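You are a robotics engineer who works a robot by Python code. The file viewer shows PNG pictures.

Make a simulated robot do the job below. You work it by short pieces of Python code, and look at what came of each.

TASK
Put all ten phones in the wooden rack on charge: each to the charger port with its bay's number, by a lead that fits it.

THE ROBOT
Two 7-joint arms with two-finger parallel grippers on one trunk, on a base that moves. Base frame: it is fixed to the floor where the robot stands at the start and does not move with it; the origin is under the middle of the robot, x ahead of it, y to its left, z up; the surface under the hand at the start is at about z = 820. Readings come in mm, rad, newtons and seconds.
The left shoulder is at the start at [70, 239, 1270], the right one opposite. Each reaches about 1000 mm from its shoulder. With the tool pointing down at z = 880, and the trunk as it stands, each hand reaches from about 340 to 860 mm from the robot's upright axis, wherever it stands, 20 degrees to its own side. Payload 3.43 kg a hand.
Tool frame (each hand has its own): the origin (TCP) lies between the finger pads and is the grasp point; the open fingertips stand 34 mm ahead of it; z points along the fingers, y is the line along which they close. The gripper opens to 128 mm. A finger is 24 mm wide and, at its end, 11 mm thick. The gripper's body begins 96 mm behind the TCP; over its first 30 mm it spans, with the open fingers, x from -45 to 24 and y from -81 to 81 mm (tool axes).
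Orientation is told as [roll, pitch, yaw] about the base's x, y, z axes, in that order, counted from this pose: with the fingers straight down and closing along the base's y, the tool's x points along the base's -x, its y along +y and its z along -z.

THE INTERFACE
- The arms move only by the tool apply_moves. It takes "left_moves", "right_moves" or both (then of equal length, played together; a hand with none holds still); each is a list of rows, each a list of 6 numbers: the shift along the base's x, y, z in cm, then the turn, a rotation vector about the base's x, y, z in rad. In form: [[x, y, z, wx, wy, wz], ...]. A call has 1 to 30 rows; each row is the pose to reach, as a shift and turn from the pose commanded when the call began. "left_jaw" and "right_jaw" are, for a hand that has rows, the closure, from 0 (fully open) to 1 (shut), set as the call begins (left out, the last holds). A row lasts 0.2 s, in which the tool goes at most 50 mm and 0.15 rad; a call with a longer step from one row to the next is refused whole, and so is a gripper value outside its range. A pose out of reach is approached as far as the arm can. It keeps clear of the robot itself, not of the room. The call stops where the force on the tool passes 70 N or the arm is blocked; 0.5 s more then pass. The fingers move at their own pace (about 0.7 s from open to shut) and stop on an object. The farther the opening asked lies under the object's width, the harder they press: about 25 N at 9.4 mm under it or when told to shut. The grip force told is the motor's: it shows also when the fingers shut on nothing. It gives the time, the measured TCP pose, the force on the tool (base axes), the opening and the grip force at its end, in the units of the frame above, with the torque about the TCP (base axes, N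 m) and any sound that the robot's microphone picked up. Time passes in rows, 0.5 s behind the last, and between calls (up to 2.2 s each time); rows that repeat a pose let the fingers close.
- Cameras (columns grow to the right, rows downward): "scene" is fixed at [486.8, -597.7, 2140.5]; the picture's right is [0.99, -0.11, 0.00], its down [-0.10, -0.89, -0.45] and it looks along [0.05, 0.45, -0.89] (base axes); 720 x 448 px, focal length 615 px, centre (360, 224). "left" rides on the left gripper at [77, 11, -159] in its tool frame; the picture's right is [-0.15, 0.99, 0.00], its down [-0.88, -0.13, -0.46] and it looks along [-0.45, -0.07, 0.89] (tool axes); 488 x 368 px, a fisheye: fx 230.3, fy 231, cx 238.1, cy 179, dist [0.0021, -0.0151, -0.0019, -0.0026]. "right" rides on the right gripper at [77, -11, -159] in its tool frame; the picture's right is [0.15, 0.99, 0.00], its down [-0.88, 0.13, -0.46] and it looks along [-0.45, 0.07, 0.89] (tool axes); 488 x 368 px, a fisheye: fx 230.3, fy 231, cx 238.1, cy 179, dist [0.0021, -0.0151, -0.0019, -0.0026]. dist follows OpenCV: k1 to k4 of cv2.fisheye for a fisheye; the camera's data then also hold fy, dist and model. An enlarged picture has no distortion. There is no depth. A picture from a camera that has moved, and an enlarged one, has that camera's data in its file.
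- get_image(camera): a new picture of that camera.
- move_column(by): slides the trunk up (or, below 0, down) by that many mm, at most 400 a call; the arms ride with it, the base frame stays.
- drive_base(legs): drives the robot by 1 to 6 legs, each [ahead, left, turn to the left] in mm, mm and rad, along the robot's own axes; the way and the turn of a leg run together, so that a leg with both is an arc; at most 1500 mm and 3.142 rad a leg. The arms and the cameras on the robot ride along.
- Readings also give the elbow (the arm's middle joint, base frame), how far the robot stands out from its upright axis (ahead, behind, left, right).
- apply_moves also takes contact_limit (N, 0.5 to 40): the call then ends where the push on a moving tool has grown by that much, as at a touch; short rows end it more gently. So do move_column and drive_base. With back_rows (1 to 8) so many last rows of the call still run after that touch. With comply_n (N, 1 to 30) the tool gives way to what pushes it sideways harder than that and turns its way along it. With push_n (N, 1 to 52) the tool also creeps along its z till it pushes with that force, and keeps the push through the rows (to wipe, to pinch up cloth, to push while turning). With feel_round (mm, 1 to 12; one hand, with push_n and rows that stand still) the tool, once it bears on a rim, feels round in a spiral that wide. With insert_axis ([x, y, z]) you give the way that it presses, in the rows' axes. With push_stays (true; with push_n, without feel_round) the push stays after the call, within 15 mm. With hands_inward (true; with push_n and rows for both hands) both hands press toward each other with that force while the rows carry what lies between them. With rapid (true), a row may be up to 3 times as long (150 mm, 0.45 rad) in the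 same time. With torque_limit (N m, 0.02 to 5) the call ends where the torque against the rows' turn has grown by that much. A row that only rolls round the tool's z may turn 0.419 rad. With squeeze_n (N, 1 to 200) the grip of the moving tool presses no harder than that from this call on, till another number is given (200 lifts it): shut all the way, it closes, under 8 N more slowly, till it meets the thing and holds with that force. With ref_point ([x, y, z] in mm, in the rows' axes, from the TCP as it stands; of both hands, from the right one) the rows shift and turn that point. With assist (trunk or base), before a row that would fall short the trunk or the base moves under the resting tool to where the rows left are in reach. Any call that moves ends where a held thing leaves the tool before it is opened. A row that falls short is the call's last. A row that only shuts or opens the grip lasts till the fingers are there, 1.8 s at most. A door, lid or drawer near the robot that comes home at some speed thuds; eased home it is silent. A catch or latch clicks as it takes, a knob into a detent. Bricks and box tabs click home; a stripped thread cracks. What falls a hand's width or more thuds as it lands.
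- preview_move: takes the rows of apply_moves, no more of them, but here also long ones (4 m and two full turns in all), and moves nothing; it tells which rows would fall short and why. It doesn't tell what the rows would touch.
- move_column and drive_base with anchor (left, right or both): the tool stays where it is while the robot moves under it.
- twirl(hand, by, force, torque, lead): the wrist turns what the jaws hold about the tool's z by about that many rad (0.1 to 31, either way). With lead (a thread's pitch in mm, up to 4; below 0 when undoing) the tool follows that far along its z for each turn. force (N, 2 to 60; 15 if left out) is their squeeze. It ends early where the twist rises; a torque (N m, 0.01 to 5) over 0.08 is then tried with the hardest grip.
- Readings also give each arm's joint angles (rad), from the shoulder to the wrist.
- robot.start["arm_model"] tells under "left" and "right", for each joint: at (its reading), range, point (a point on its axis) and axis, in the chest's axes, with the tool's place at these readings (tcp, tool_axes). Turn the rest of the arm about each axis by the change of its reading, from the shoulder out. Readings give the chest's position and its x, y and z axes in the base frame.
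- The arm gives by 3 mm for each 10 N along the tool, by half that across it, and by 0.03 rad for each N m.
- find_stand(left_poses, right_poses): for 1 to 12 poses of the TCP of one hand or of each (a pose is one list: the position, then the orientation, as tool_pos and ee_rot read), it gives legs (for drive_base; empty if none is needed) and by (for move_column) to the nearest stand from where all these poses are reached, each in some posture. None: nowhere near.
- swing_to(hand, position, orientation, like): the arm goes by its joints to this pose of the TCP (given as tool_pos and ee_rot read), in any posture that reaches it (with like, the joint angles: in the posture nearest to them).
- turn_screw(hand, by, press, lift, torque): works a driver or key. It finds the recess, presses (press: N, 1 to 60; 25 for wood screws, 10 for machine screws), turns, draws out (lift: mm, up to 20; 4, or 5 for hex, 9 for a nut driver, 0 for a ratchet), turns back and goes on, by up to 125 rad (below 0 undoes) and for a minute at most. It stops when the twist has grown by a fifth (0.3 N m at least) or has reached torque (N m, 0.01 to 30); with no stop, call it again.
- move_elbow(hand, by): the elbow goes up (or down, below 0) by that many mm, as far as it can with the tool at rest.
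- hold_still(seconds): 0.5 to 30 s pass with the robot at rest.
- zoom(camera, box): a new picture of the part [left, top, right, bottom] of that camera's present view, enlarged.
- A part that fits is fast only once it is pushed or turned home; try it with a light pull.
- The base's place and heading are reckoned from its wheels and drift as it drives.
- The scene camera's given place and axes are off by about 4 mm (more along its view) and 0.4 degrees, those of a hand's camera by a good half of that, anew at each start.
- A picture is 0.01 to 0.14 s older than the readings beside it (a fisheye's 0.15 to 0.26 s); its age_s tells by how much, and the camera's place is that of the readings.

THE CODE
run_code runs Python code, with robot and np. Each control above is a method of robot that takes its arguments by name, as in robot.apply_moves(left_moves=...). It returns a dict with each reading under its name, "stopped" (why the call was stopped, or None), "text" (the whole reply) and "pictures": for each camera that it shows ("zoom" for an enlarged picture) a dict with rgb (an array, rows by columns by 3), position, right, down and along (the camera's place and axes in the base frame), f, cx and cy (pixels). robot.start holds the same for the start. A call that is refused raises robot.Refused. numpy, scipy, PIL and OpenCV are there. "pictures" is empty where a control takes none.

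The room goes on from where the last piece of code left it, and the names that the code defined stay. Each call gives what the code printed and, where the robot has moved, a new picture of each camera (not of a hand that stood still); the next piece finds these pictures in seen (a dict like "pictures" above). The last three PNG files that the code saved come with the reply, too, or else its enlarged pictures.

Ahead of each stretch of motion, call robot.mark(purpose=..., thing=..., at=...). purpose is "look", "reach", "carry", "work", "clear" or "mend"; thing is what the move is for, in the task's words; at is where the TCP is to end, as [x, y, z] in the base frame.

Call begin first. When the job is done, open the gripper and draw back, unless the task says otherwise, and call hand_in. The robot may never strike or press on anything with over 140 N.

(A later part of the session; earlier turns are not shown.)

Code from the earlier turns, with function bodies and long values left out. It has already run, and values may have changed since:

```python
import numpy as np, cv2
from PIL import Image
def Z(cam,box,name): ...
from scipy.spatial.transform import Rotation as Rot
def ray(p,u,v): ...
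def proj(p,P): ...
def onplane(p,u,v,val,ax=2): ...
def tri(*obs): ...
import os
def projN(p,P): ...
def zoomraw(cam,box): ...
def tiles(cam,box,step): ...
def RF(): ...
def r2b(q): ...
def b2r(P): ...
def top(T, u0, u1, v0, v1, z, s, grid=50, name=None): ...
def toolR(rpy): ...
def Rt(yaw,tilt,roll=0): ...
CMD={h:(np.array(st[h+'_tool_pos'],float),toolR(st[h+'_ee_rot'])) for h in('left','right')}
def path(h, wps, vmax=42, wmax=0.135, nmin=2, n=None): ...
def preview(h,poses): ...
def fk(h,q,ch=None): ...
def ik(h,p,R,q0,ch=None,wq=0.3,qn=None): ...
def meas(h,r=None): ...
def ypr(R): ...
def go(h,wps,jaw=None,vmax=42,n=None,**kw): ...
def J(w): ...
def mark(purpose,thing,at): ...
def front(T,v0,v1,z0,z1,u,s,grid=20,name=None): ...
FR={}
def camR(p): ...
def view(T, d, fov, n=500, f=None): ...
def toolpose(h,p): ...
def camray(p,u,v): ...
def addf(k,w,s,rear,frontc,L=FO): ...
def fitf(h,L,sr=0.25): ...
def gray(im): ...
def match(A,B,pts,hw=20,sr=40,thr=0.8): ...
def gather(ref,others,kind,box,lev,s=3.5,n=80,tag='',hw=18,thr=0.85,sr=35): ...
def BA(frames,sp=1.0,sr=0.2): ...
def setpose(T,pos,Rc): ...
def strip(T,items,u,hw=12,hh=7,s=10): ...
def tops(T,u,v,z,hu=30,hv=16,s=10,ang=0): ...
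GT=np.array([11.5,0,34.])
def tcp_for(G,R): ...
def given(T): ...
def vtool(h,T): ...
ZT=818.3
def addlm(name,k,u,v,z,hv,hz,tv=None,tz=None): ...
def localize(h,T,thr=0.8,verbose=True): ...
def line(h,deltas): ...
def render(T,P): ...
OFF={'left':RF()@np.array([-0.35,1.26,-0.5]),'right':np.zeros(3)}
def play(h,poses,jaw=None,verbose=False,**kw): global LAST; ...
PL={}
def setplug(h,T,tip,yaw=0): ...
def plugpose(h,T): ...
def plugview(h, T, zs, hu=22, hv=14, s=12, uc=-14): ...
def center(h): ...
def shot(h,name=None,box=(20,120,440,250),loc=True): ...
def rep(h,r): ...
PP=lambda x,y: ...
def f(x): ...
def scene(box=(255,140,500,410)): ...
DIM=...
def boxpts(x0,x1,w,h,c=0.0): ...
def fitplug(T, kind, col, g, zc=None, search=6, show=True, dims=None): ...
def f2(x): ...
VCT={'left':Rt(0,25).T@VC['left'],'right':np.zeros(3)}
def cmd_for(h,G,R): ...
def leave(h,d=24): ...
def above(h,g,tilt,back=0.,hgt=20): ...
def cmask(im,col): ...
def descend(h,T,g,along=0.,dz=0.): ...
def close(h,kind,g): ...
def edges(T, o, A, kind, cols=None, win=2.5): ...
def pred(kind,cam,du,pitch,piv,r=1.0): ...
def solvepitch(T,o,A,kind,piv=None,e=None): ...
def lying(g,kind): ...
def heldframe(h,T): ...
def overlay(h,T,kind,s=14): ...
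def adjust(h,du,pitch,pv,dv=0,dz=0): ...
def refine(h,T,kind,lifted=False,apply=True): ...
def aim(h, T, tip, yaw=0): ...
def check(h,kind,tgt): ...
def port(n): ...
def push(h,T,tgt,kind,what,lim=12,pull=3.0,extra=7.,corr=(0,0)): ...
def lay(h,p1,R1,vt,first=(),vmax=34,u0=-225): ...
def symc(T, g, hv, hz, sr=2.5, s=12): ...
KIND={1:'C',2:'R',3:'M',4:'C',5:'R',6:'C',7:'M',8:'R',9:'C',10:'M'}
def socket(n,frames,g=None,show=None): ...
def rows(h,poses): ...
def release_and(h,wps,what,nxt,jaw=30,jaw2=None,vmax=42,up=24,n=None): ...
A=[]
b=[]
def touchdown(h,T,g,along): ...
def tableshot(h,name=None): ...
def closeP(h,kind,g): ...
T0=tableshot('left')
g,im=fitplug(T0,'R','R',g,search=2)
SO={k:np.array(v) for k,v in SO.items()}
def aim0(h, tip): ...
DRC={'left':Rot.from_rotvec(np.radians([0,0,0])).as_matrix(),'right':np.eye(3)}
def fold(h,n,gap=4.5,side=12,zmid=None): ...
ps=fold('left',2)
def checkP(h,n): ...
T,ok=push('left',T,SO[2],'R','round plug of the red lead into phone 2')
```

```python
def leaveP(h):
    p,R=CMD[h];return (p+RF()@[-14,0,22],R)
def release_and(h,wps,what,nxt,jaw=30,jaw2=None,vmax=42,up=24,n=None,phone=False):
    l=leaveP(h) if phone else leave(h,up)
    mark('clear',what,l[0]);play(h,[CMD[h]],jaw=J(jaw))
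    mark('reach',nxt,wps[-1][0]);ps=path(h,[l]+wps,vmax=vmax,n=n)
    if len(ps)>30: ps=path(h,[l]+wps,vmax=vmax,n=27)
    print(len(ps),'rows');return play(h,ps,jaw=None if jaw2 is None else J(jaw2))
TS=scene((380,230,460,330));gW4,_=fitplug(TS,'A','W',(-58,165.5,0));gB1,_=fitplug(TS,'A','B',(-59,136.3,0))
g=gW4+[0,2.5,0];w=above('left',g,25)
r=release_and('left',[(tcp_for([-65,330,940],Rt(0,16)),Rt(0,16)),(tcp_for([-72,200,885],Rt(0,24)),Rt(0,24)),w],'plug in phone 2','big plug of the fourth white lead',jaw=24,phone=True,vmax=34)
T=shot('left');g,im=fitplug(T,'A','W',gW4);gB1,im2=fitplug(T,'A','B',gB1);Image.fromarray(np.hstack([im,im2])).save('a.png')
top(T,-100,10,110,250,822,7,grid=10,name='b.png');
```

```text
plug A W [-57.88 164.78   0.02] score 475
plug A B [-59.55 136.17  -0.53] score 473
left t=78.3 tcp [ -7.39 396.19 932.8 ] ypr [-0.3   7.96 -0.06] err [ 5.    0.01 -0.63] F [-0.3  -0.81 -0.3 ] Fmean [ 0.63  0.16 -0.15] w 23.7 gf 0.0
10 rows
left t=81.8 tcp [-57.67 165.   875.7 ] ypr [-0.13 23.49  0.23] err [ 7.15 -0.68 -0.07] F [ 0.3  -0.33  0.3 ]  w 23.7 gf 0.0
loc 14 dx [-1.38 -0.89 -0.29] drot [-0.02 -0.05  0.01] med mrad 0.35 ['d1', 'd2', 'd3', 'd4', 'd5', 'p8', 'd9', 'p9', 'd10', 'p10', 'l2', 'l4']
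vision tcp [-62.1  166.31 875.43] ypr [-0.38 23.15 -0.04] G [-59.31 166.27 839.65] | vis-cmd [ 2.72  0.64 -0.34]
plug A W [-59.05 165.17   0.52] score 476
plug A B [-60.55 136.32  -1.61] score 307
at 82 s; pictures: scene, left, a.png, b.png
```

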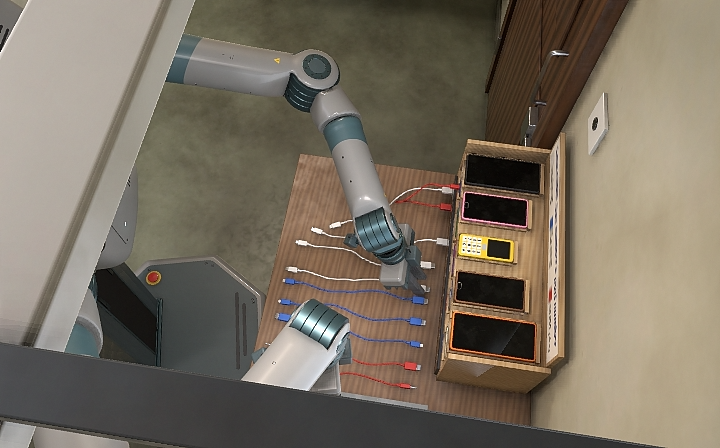

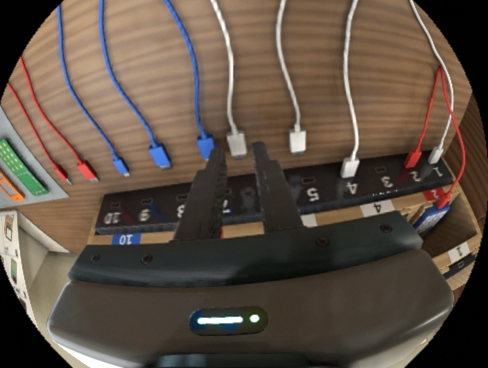

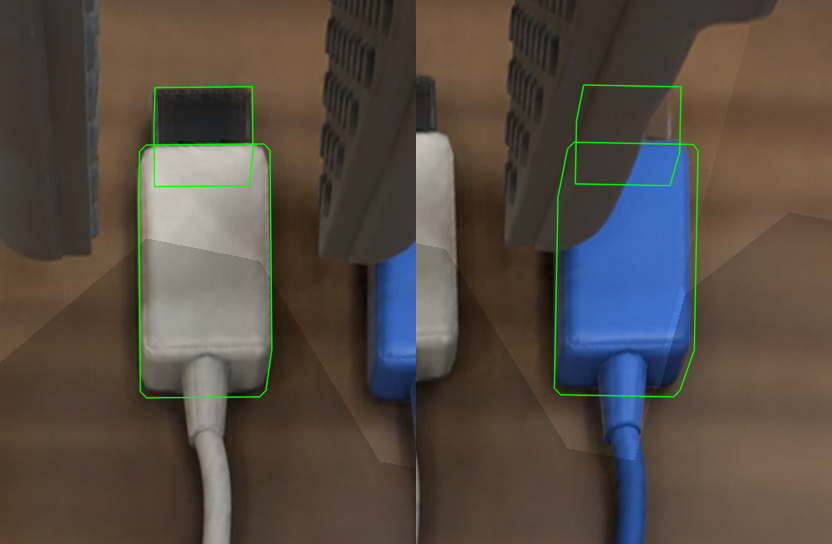

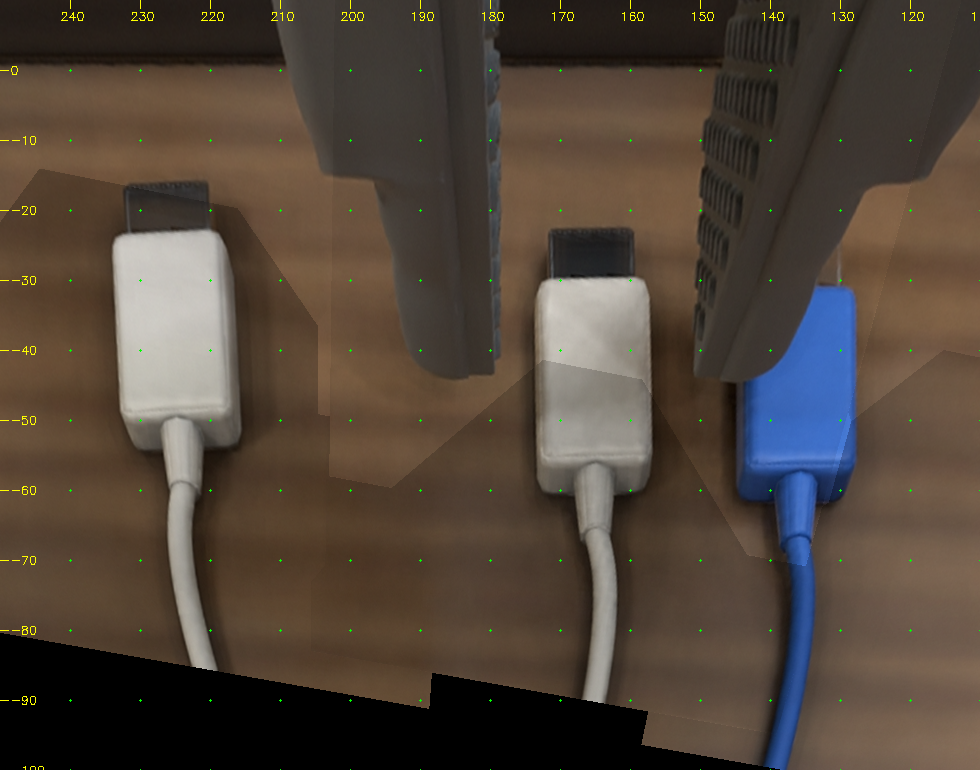

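```python
_play=play
def play(h,poses,jaw=None,verbose=False,**kw):
    r=_play(h,poses,jaw,verbose,**kw)
    CMD[h]=meas(h,r);OFF[h]=np.zeros(3)
    return r
CMD['left']=meas('left');OFF['left']=np.zeros(3)
VCT['left']=Rt(0,25).T@RF()@np.array([-3.2,1.7,0.0])
descend('left',T,g+[0,2.75,0],along=0.3,dz=0.2)
T,ref=close('left','A',g);refine('left',T,'A');Image.fromarray(overlay('left',T,'A')).save('a.png')
```

```text
descend [  0.56   1.6  -19.05] dyaw 0.9
left t=83.5 tcp [-58.3  166.59 857.2 ] ypr [ 0.27 23.38  0.23] err [-1.2  -0.01  0.55] F [0.02 0.32 0.8 ]  w 23.7 gf 0.0
left t=84.6 tcp [-58.21 166.61 856.9 ] ypr [ 0.79 23.2   0.29] err [ 0.1   0.03 -0.3 ] F [0.02 0.32 0.7 ] Fmean [-0.25 -0.1  -0.12] w 15.1 gf 24.8
loc 14 dx [-1.8  -1.   -0.75] drot [0.03 0.02 0.01] med mrad 0.28 ['d1', 'd2', 'd3', 'd4', 'd5', 'd8', 'p8', 'd9', 'p9', 'd10', 'p10', 'l2']
vision tcp [-62.27 167.55 857.59] ypr [ 0.59 23.02 -0.01] G [-59.55 167.58 821.8 ] | vis-cmd [-4.06  0.94  0.69]
tip in tool [-20.43   0.    47.02]
edges [ -4.1  -36.65] level [ -4.29 -36.97] du 0.14 pitch -0.51
at 85 s; pictures: scene, left, a.png
```

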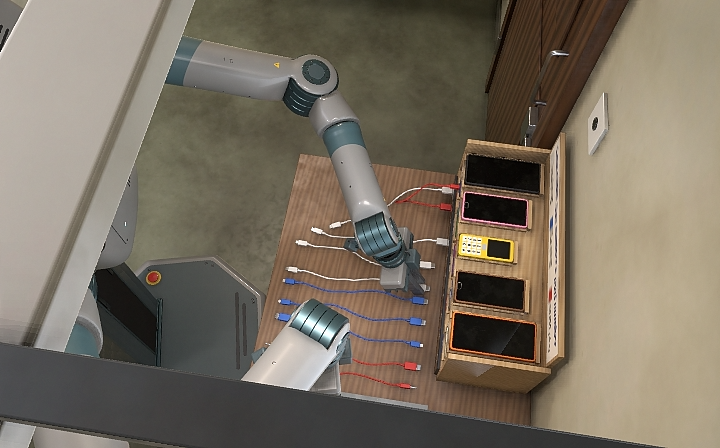

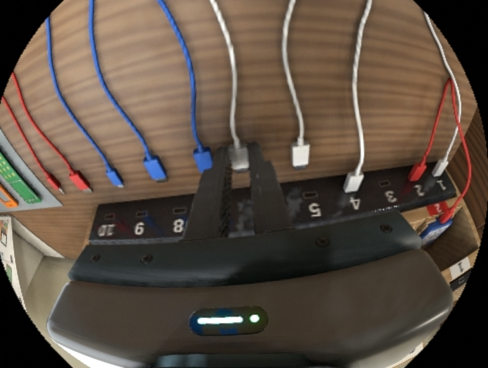

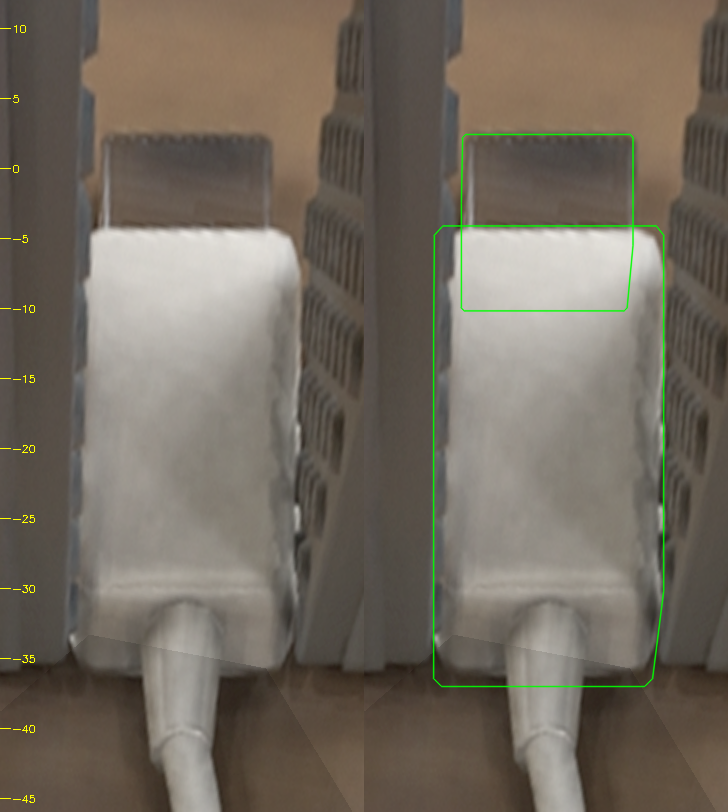

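```python
def short(h,T,n,what):
    p1,R1=aim(h,T,port(n)+[-4,0,0]);p,R=CMD[h];d=(p1-p)@RF()
    mark('carry',what+' to port %d'%n,p1)
    go(h,[(p+RF()@[d[0]*0.15,d[1]*0.2,d[2]*0.95],R),(p1+RF()@[-7,-0.05*d[1],0.5],R1),(p1,R1)],vmax=14)
    return check(h,'A',port(n))
T=short('left',T,6,'big plug of the fourth white lead')
```

```text
left t=86.6 tcp [-33.94 187.71 875.1 ] ypr [-0.07 24.06  0.06] err [-0.88  0.24  0.64] F [-0.23  0.46 -0.5 ]  w 15.0 gf 25.2
loc 18 dx [-0.83  0.34 -1.35] drot [ 0.05 -0.02 -0.01] med mrad 0.28 ['d1', 'd2', 'd3', 'd4', 'd5', 'd6', 'd8', 'p8', 'd9', 'p9', 'd10', 'p10', 'l2', 'l4', 'l8', 'l10']
vision tcp [-37.   188.49 874.78] ypr [-0.28 23.89 -0.21] G [-33.75 188.35 839.04] | vis-cmd [-3.06  0.78 -0.32]
edges [ -4.2  -37.55] level [ -4.22 -37.03] du -0.52 pitch 1.65
tip [  0.88 188.13 839.98] to go [3.67 0.32 0.09] plug rot [-0.19 -0.35 -0.37]
at 87 s; pictures: scene, left, a.png
```

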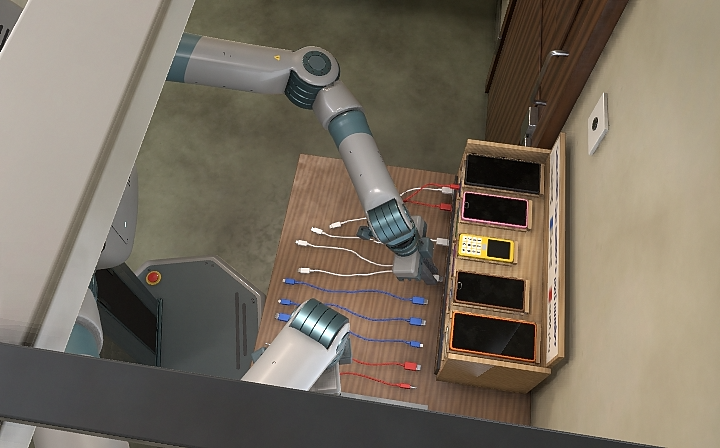

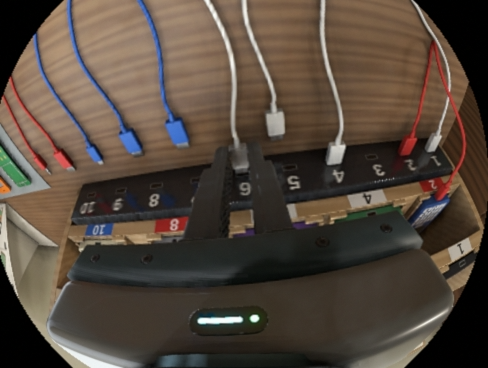

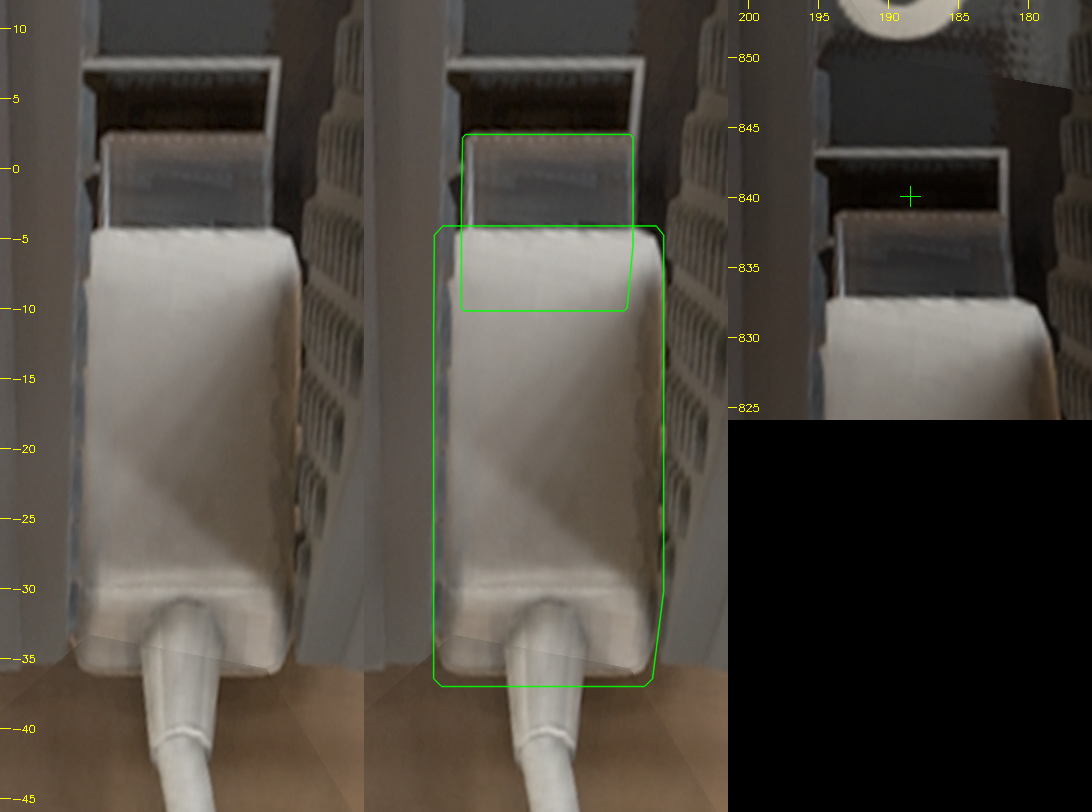

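```python
adjust('left',0,0,(0,0),dv=-0.25)
T,ok=push('left',T,port(6),'A','big plug of the fourth white lead into port 6',pull=3.5)
```

```text
>> heard: snap | stopped in row 16 (left hand): the force on the tool changed by as much as was asked; the commanded pose now lies on the row's line, as far along as the tool got
left t=90.3 tcp [-22.32 187.62 874.1 ] ypr [-0.13 23.2   0.34] err [-6.78 -0.66 -1.09] F [-3.92 -0.43 -0.1 ]  w 15.0 gf 25.1
advanced [11.62 -0.1  -1.  ] needed 11.670556112712063
left t=91.2 tcp [-22.8  187.49 873.6 ] ypr [-0.07 23.95  0.4 ] err [ 2.08 -0.13 -0.5 ] F [ 3.94 -0.39 -0.8 ] Fmean [ 3.49 -0.89 -0.78] w 15.0 gf 25.1
loc 20 dx [-1.31 -0.4   0.06] drot [-0.03 -0.02 -0.05] med mrad 0.35 ['d1', 'd2', 'd3', 'd4', 'd5', 'd6', 'd7', 'd8', 'p8', 'd9', 'p9', 'd10', 'p10', 'l2', 'l4', 'l8', 'l10']
vision tcp [-25.51 188.8  875.01] ypr [-0.28 23.87  0.14] G [-22.26 188.86 839.26] | vis-cmd [-2.7   1.31  1.41]
snap tip rel [7.82 0.02 0.12]
at 91 s; pictures: scene, left, a.png
```

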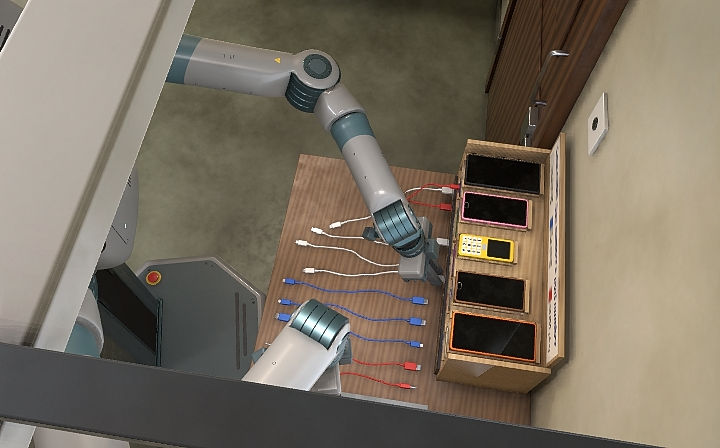

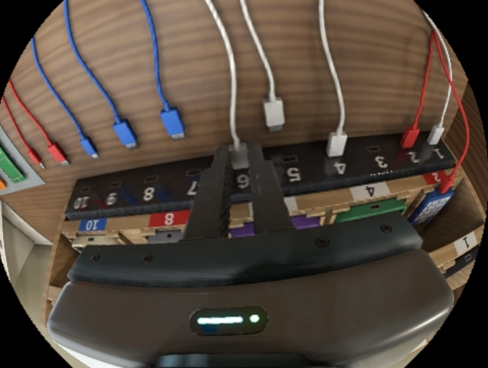

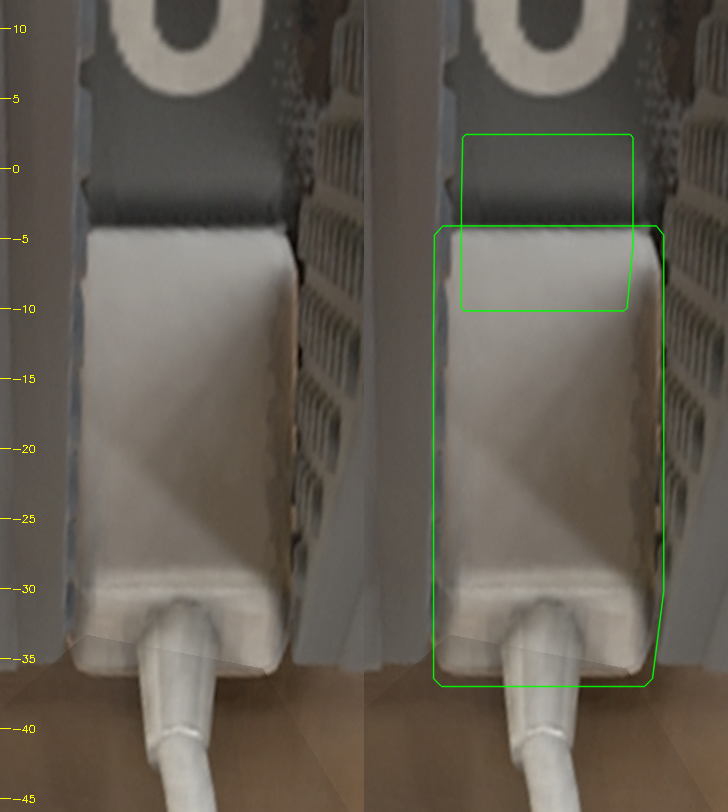

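```python
g=np.array([-59.8,136.2,-0.7]);w=above('left',g,25)
r=release_and('left',[(cmd_for('left',[-55,148,864],Rt(0,25)),Rt(0,25)),w],'plug in port 6','big plug of the first blue lead',jaw=27,vmax=22)
T=shot('left');g,im=fitplug(T,'A','B',g);Image.fromarray(im).save('b.png')
descend('left',T,g,along=0.5,dz=0.0)
T,ref=close('left','A',g);refine('left',T,'A');Image.fromarray(overlay('left',T,'A')).save('a.png')
```

```text
left t=91.8 tcp [-24.97 188.25 874.8 ] ypr [-0.07 24.12  0.4 ] err [-2.17  0.76  1.2 ] F [-0.63  0.04  1.1 ] Fmean [ 2.05 -0.46 -0.15] w 27.0 gf 0.0
6 rows
left t=93.5 tcp [-66.2  134.24 876.3 ] ypr [-0.53 24.92 -0.29] err [ 0.37 -0.34  0.33] F [-0.53 -0.35  0.2 ]  w 27.0 gf 0.0
loc 16 dx [ 0.18 -2.3   0.82] drot [ 0.38 -0.11  0.14] med mrad 0.33 ['d1', 'd2', 'd3', 'd4', 'd5', 'd6', 'd7', 'd9', 'p9', 'd10', 'p10', 'l2', 'l4']
vision tcp [-68.67 135.37 878.42] ypr [-0.68 24.86 -0.26] G [-64.81 135.18 842.74] | vis-cmd [-2.47  1.13  2.12]
plug A B [-59.98 135.84  -0.22] score 516
descend [  5.33   0.63 -22.34] dyaw 0.5
>> stopped in row 6 (left hand): the force on the tool changed by as much as was asked; the commanded pose now lies on the row's line, as far along as the tool got
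left t=95.6 tcp [-61.45 134.27 854.8 ] ypr [-0.18 24.69 -0.4 ] err [-0.58 -0.6   0.84] F [-0.05  0.19  0.3 ]  w 27.0 gf 0.1
left t=96.4 tcp [-61.36 134.71 854.7 ] ypr [-0.18 24.69 -0.29] err [ 0.09  0.44 -0.1 ] F [-0.24  0.14  0.2 ] Fmean [0.16 0.2  0.96] w 14.7 gf 25.4
loc 12 dx [-1.97 -0.5  -0.16] drot [-0.1   0.02 -0.1 ] med mrad 0.30 ['d1', 'd2', 'd3', 'd4', 'd5', 'd6', 'd9', 'p9', 'd10', 'p10']
vision tcp [-64.31 136.61 855.85] ypr [-0.34 24.51 -0.48] G [-60.67 136.3  820.15] | vis-cmd [-2.95  1.9   1.15]
tip in tool [-20.96   0.1   46.43]
edges [ -3.9  -36.95] level [ -4.04 -37.18] du 0.10 pitch -0.36
at 96 s; pictures: scene, left, b.png, a.png
```

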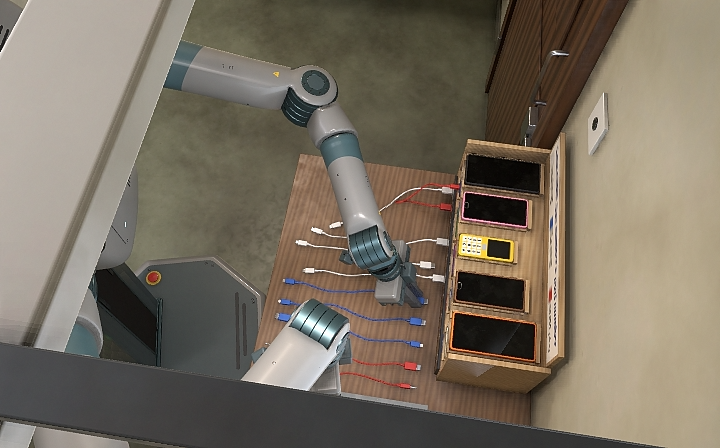

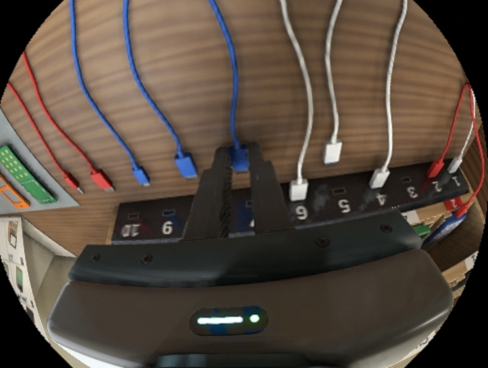

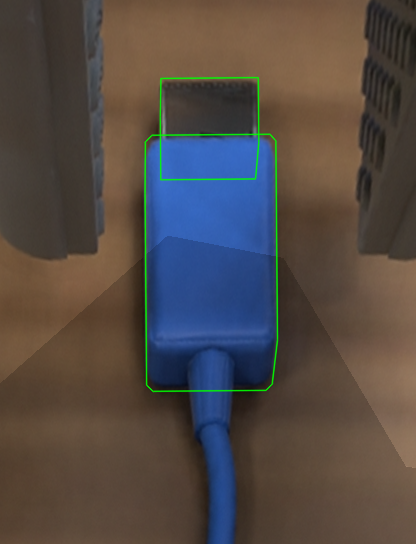

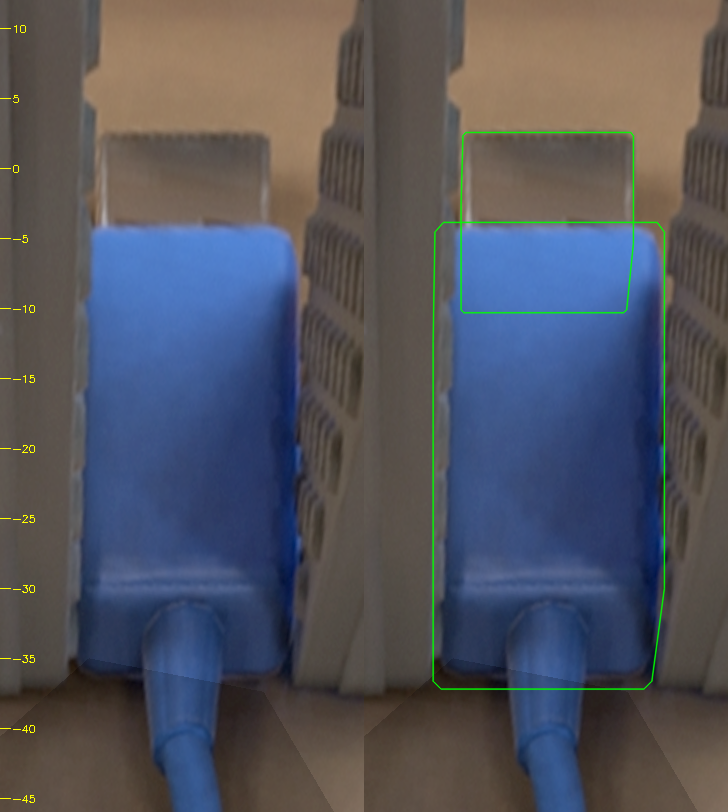

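```python
T=short('left',T,7,'big plug of the first blue lead')
```

```text
left t=97.9 tcp [-34.3  139.99 873.3 ] ypr [ 0.27 25.15  0.06] err [ 0.84 -0.52  1.06] F [ 0.1  -0.39 -0.1 ]  w 14.6 gf 24.9
loc 16 dx [-1.37 -1.   -0.13] drot [ 0.09 -0.03 -0.13] med mrad 0.34 ['d1', 'd2', 'd3', 'd4', 'd5', 'd6', 'd7', 'd9', 'p9', 'd10', 'p10', 'l4', 'l10']
vision tcp [-37.73 141.16 873.65] ypr [ 0.1  24.89 -0.41] G [-33.85 140.93 837.97] | vis-cmd [-3.43  1.17  0.35]
edges [ -4.   -37.85] level [ -3.98 -37.23] du -0.62 pitch 1.73
tip [  0.95 141.01 840.3 ] to go [ 3.6   1.1  -0.29] plug rot [ 0.07 -0.02  0.13]
at 98 s; pictures: scene, left, a.png
```

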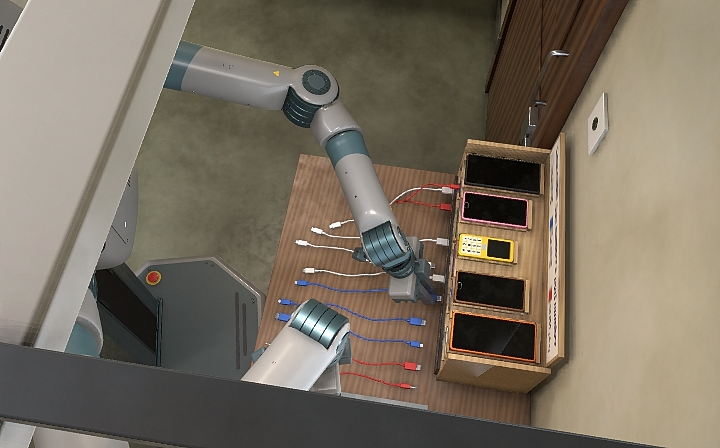

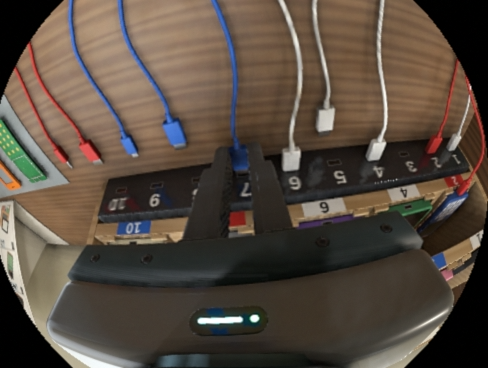

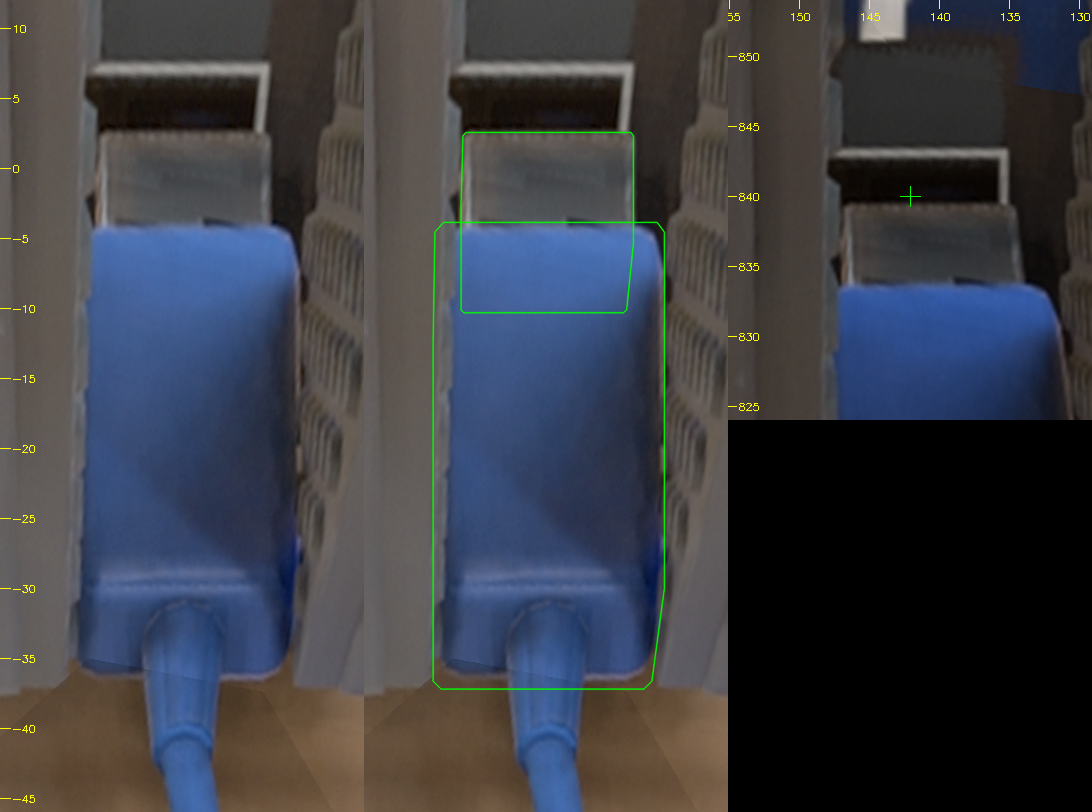

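```python
adjust('left',0,0,(0,0),dv=-0.15)
T,ok=push('left',T,port(7),'A','big plug of the first blue lead into port 7',pull=3.5)
os.replace('a.png','c.png')
def held(h,T,tgt,kind):
    tip,_=plugpose(h,T);return (tip-tgt)[0]>DIM[kind]['ml']-0.8
if ok and held('left',T,port(7),'A'):
    g,_=fitplug(T,'A','B',(-59.5,86.5,0));w=above('left',g,25)
    r=release_and('left',[(cmd_for('left',[-55,100,864],Rt(0,25)),Rt(0,25)),w],'plug in port 7','big plug of the second blue lead',jaw=27,vmax=22)
    T=shot('left');g,im=fitplug(T,'A','B',g);Image.fromarray(im).save('b.png')
    descend('left',T,g,along=0.5,dz=0.0)
    T,ref=close('left','A',g);refine('left',T,'A');Image.fromarray(overlay('left',T,'A')).save('a.png')
```

```text
>> heard: snap | stopped in row 16 (left hand): the force on the tool changed by as much as was asked; the commanded pose now lies on the row's line, as far along as the tool got
left t=101.6 tcp [-22.1  142.74 873.  ] ypr [ 0.16 24.52 -0.  ] err [-6.2   1.5  -0.01] F [-4.3  -0.95  0.5 ]  w 14.6 gf 25.2
advanced [12.2   2.75 -0.3 ] needed 11.603974955165269
left t=102.5 tcp [-22.68 143.   872.5 ] ypr [ 0.1  25.5  -0.29] err [ 2.1   0.26 -0.5 ] F [ 4.41 -2.55 -0.9 ] Fmean [ 3.26 -1.29 -0.56] w 14.6 gf 24.9
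loc 17 dx [-0.76 -1.49 -1.13] drot [-0.11  0.   -0.01] med mrad 0.40 ['d2', 'd3', 'd4', 'd5', 'd6', 'd7', 'd8', 'd9', 'p9', 'd10', 'p10', 'l4', 'l10']
vision tcp [-26.46 142.86 872.91] ypr [-0.02 25.28 -0.63] G [-22.34 142.48 837.26] | vis-cmd [-3.77 -0.14  0.41]
snap tip rel [ 7.89  0.18 -0.18]
plug A B [-60.07  86.09  -0.5 ] score 526
left t=103.7 tcp [-24.2  142.08 873.8 ] ypr [-0.01 25.5  -0.29] err [-1.51 -0.92  1.3 ] F [ 0.28 -0.65  0.3 ] Fmean [ 0.92 -0.19 -0.55] w 27.1 gf 0.0
6 rows
left t=105.4 tcp [-66.54  83.73 875.6 ] ypr [-0.24 24.92  0.34] err [ 0.29 -0.71 -0.37] F [ 0.33  0.3  -0.6 ]  w 27.1 gf 0.1
loc 14 dx [-1.8  -2.    0.18] drot [ 0.02 -0.03 -0.02] med mrad 0.33 ['d1', 'd2', 'd3', 'd4', 'd5', 'd6', 'd7', 'd8', 'd10', 'p10', 'l2', 'l4']
vision tcp [-70.88  86.02 876.22] ypr [-0.53 24.68  0.04] G [-67.13  86.01 840.52] | vis-cmd [-4.34  2.29  0.62]
plug A B [-60.06  86.24  -0.5 ] score 516
descend [  7.57   0.23 -20.12] dyaw 0.0
left t=107.0 tcp [-60.07  85.47 856.4 ] ypr [-0.36 24.92  0.29] err [-1.1   1.5   0.92] F [ 0.66 -0.13  2.8 ]  w 27.1 gf 0.1
left t=107.8 tcp [-60.82  85.57 857.1 ] ypr [-0.36 24.98  0.17] err [-0.75  0.11  0.7 ] F [0.69 0.91 3.3 ] Fmean [0.69 0.24 2.92] w 15.2 gf 24.6
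loc 11 dx [-1.88 -1.56 -0.97] drot [-0.04  0.01 -0.12] med mrad 0.23 ['d2', 'd3', 'd4', 'd5', 'd6', 'd7', 'd10', 'p10', 'l4']
vision tcp [-64.81  85.27 855.92] ypr [-0.53 24.7  -0.09] G [-61.05  85.18 820.23] | vis-cmd [-3.99 -0.3  -1.18]
tip in tool [-21.14   0.02  46.73]
edges [ -3.9  -37.05] level [ -4.01 -37.21] du 0.08 pitch -0.20
at 108 s; pictures: scene, left, c.png, b.png, a.png
```

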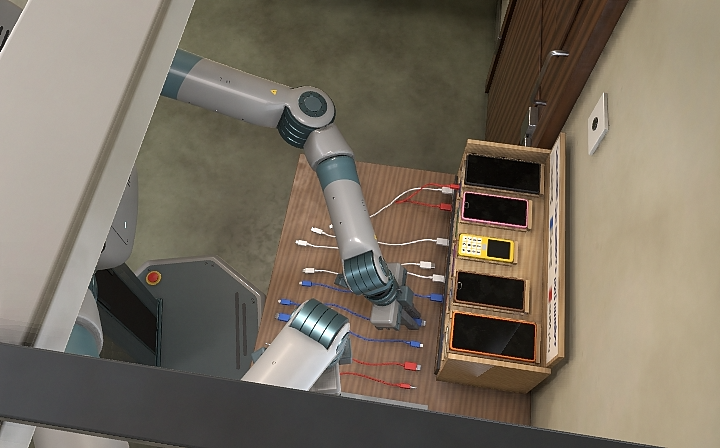

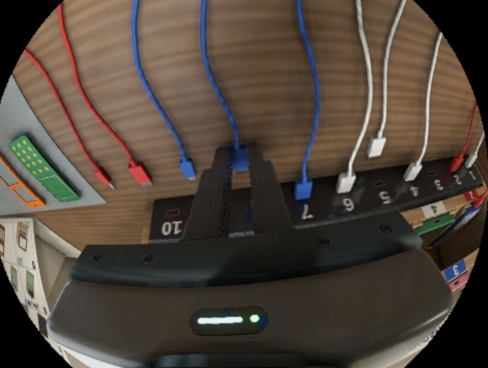

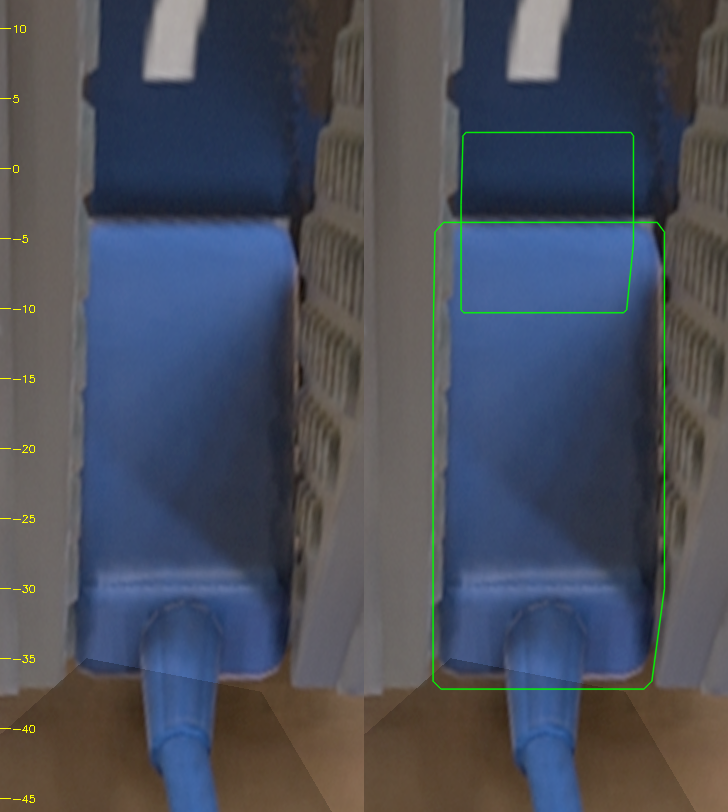

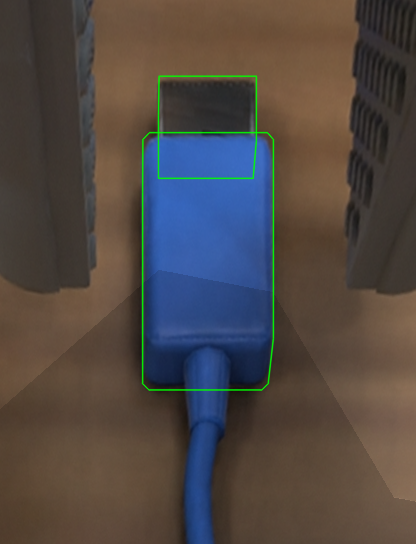

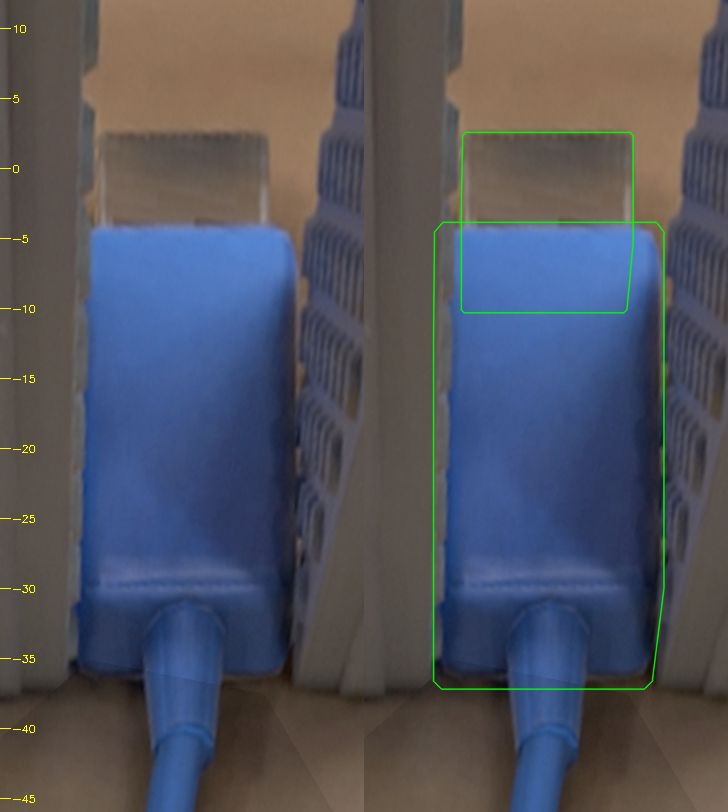

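```python
p1,R1_=aim0('left',port(3)+[-4.5,0,0]);R=CMD['left'][1]
first=[(cmd_for('left',[-80,88,900],R),R),(cmd_for('left',[-150,95,1060],R),R),(cmd_for('left',[-200,150,1160],R),R),(cmd_for('left',[-220,290,1165],R),R)]
ps=lay('left',p1,R1_,358,first=first,vmax=38);print(len(ps));preview('left',ps[:30])
mark('carry','big plug of the second blue lead to port 3',p1)
r=play('left',ps)
T=check('left','A',port(3))
TS=scene();top(TS,-390,20,-90,470,822,2,name='b.png');
```

```text
28
every row is in reach
left t=113.8 tcp [-34.88 326.08 871.5 ] ypr [ 0.05 24.47 -0.  ] err [ 0.81  0.26 -2.28] F [0.4  1.97 0.1 ]  w 15.1 gf 25.0
loc 15 dx [-0.74 -0.26 -0.86] drot [ 0.05 -0.03 -0.  ] med mrad 0.30 ['d1', 'd2', 'd3', 'd5', 'p5', 'd6', 'd7', 'd8', 'p8', 'd9', 'p9', 'd10', 'p10', 'l8', 'l10']
vision tcp [-39.08 328.7  872.15] ypr [-0.08 24.27 -0.24] G [-35.59 328.56 836.43] | vis-cmd [-4.19  2.62  0.65]
edges [ -3.9  -37.85] level [ -3.97 -37.24] du -0.61 pitch 1.97
tip [ -0.51 328.47 838.2 ] to go [ 5.06 -1.    2.07] plug rot [-0.13  0.64 -0.15]
at 114 s; pictures: scene, left, a.png, b.png
```

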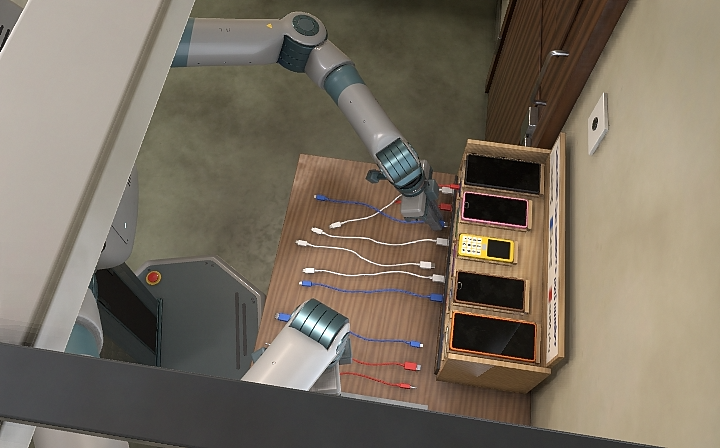

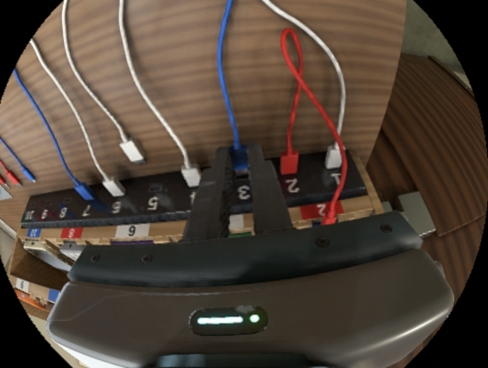

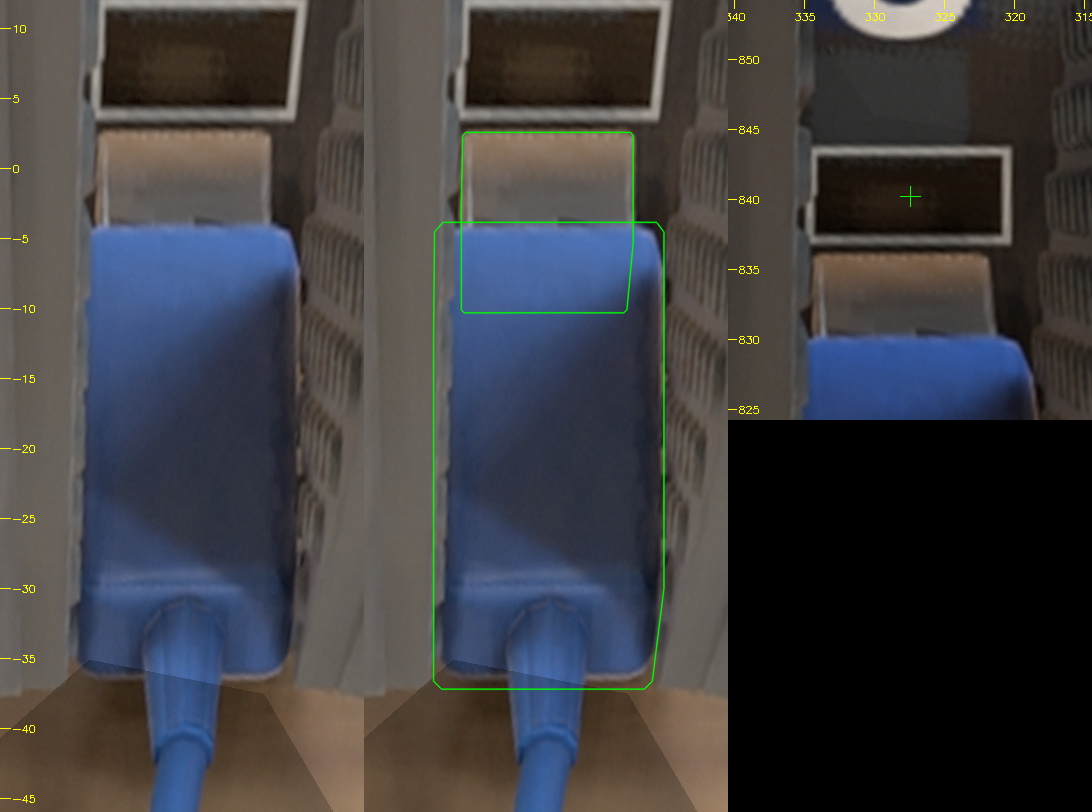

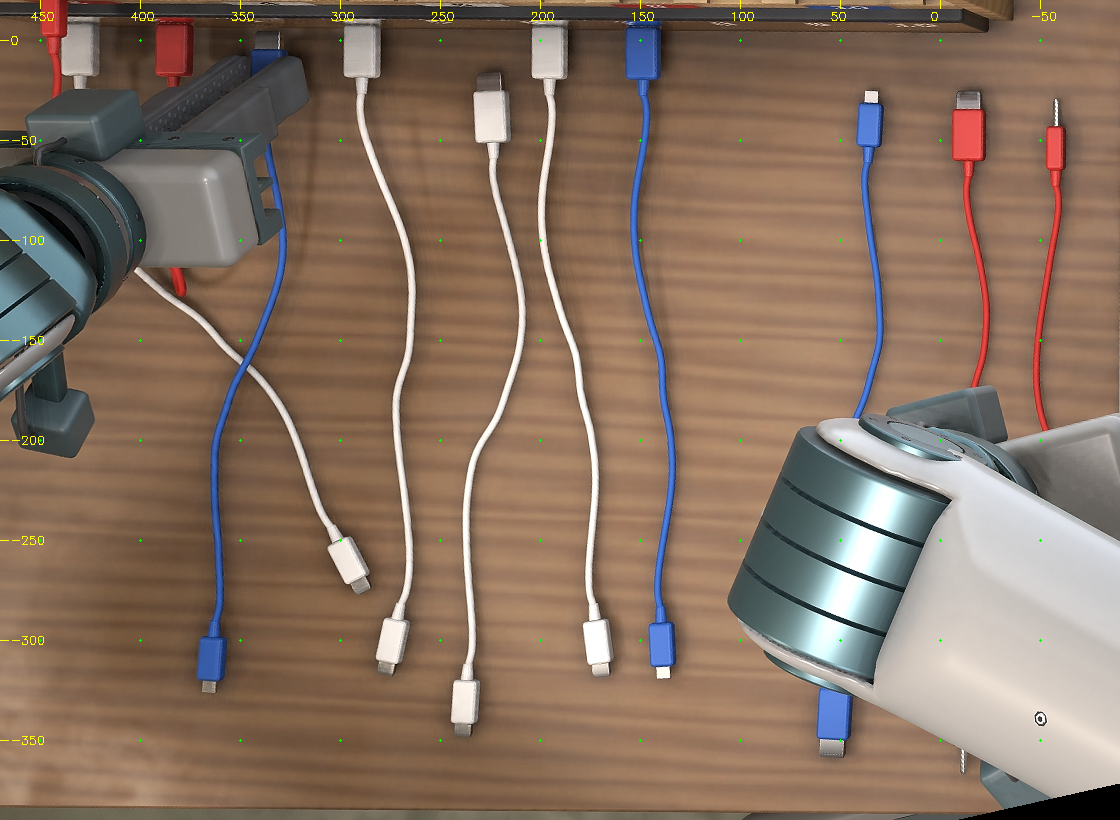

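```python
adjust('left',0,0,(0,0),dv=-0.15)
T,ok=push('left',T,port(3),'A','big plug of the second blue lead into port 3',pull=3.5)
TS=scene((280,180,360,290));g,im=fitplug(TS,'C','W',(-290,272,172));g1,im2=fitplug(TS,'C','W',(-250,302,205));g3,im3=fitplug(TS,'M','B',(-299,364,178));Image.fromarray(np.hstack([im,im2,im3])).save('b.png')
```

```text
>> heard: snap | stopped in row 17 (left hand): the force on the tool changed by as much as was asked; the commanded pose now lies on the row's line, as far along as the tool got
left t=117.6 tcp [-22.21 325.54 873.5 ] ypr [ 0.05 23.89  0.29] err [-6.93  0.31 -0.07] F [-4.46  0.05 -0.2 ]  w 15.1 gf 25.2
advanced [12.67 -0.54  2.  ] needed 13.059791651359415
left t=118.5 tcp [-22.8 325.8 873. ] ypr [ 0.27 24.81  0.  ] err [ 2.16  0.26 -0.5 ] F [ 2.63  2.57 -1.7 ] Fmean [ 2.16  2.97 -0.61] w 15.1 gf 25.1
loc 16 dx [ 0.38 -0.44 -0.8 ] drot [ 0.1  -0.06  0.03] med mrad 0.28 ['d1', 'd2', 'd3', 'd4', 'd5', 'p5', 'd6', 'd7', 'd8', 'p8', 'd9', 'p9', 'd10', 'p10', 'l8', 'l10']
vision tcp [-25.75 327.5  873.39] ypr [ 0.01 24.73 -0.25] G [-21.97 327.36 837.69] | vis-cmd [-2.95  1.7   0.39]
snap tip rel [ 8.54 -0.29 -0.52]
plug C W [-290.03  271.46  167.07] score 321
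plug C W [-250.92  300.58  208.74] score 319
plug M B [-286.77  360.77  169.32] score 347
at 119 s; pictures: scene, left, a.png, b.png
```

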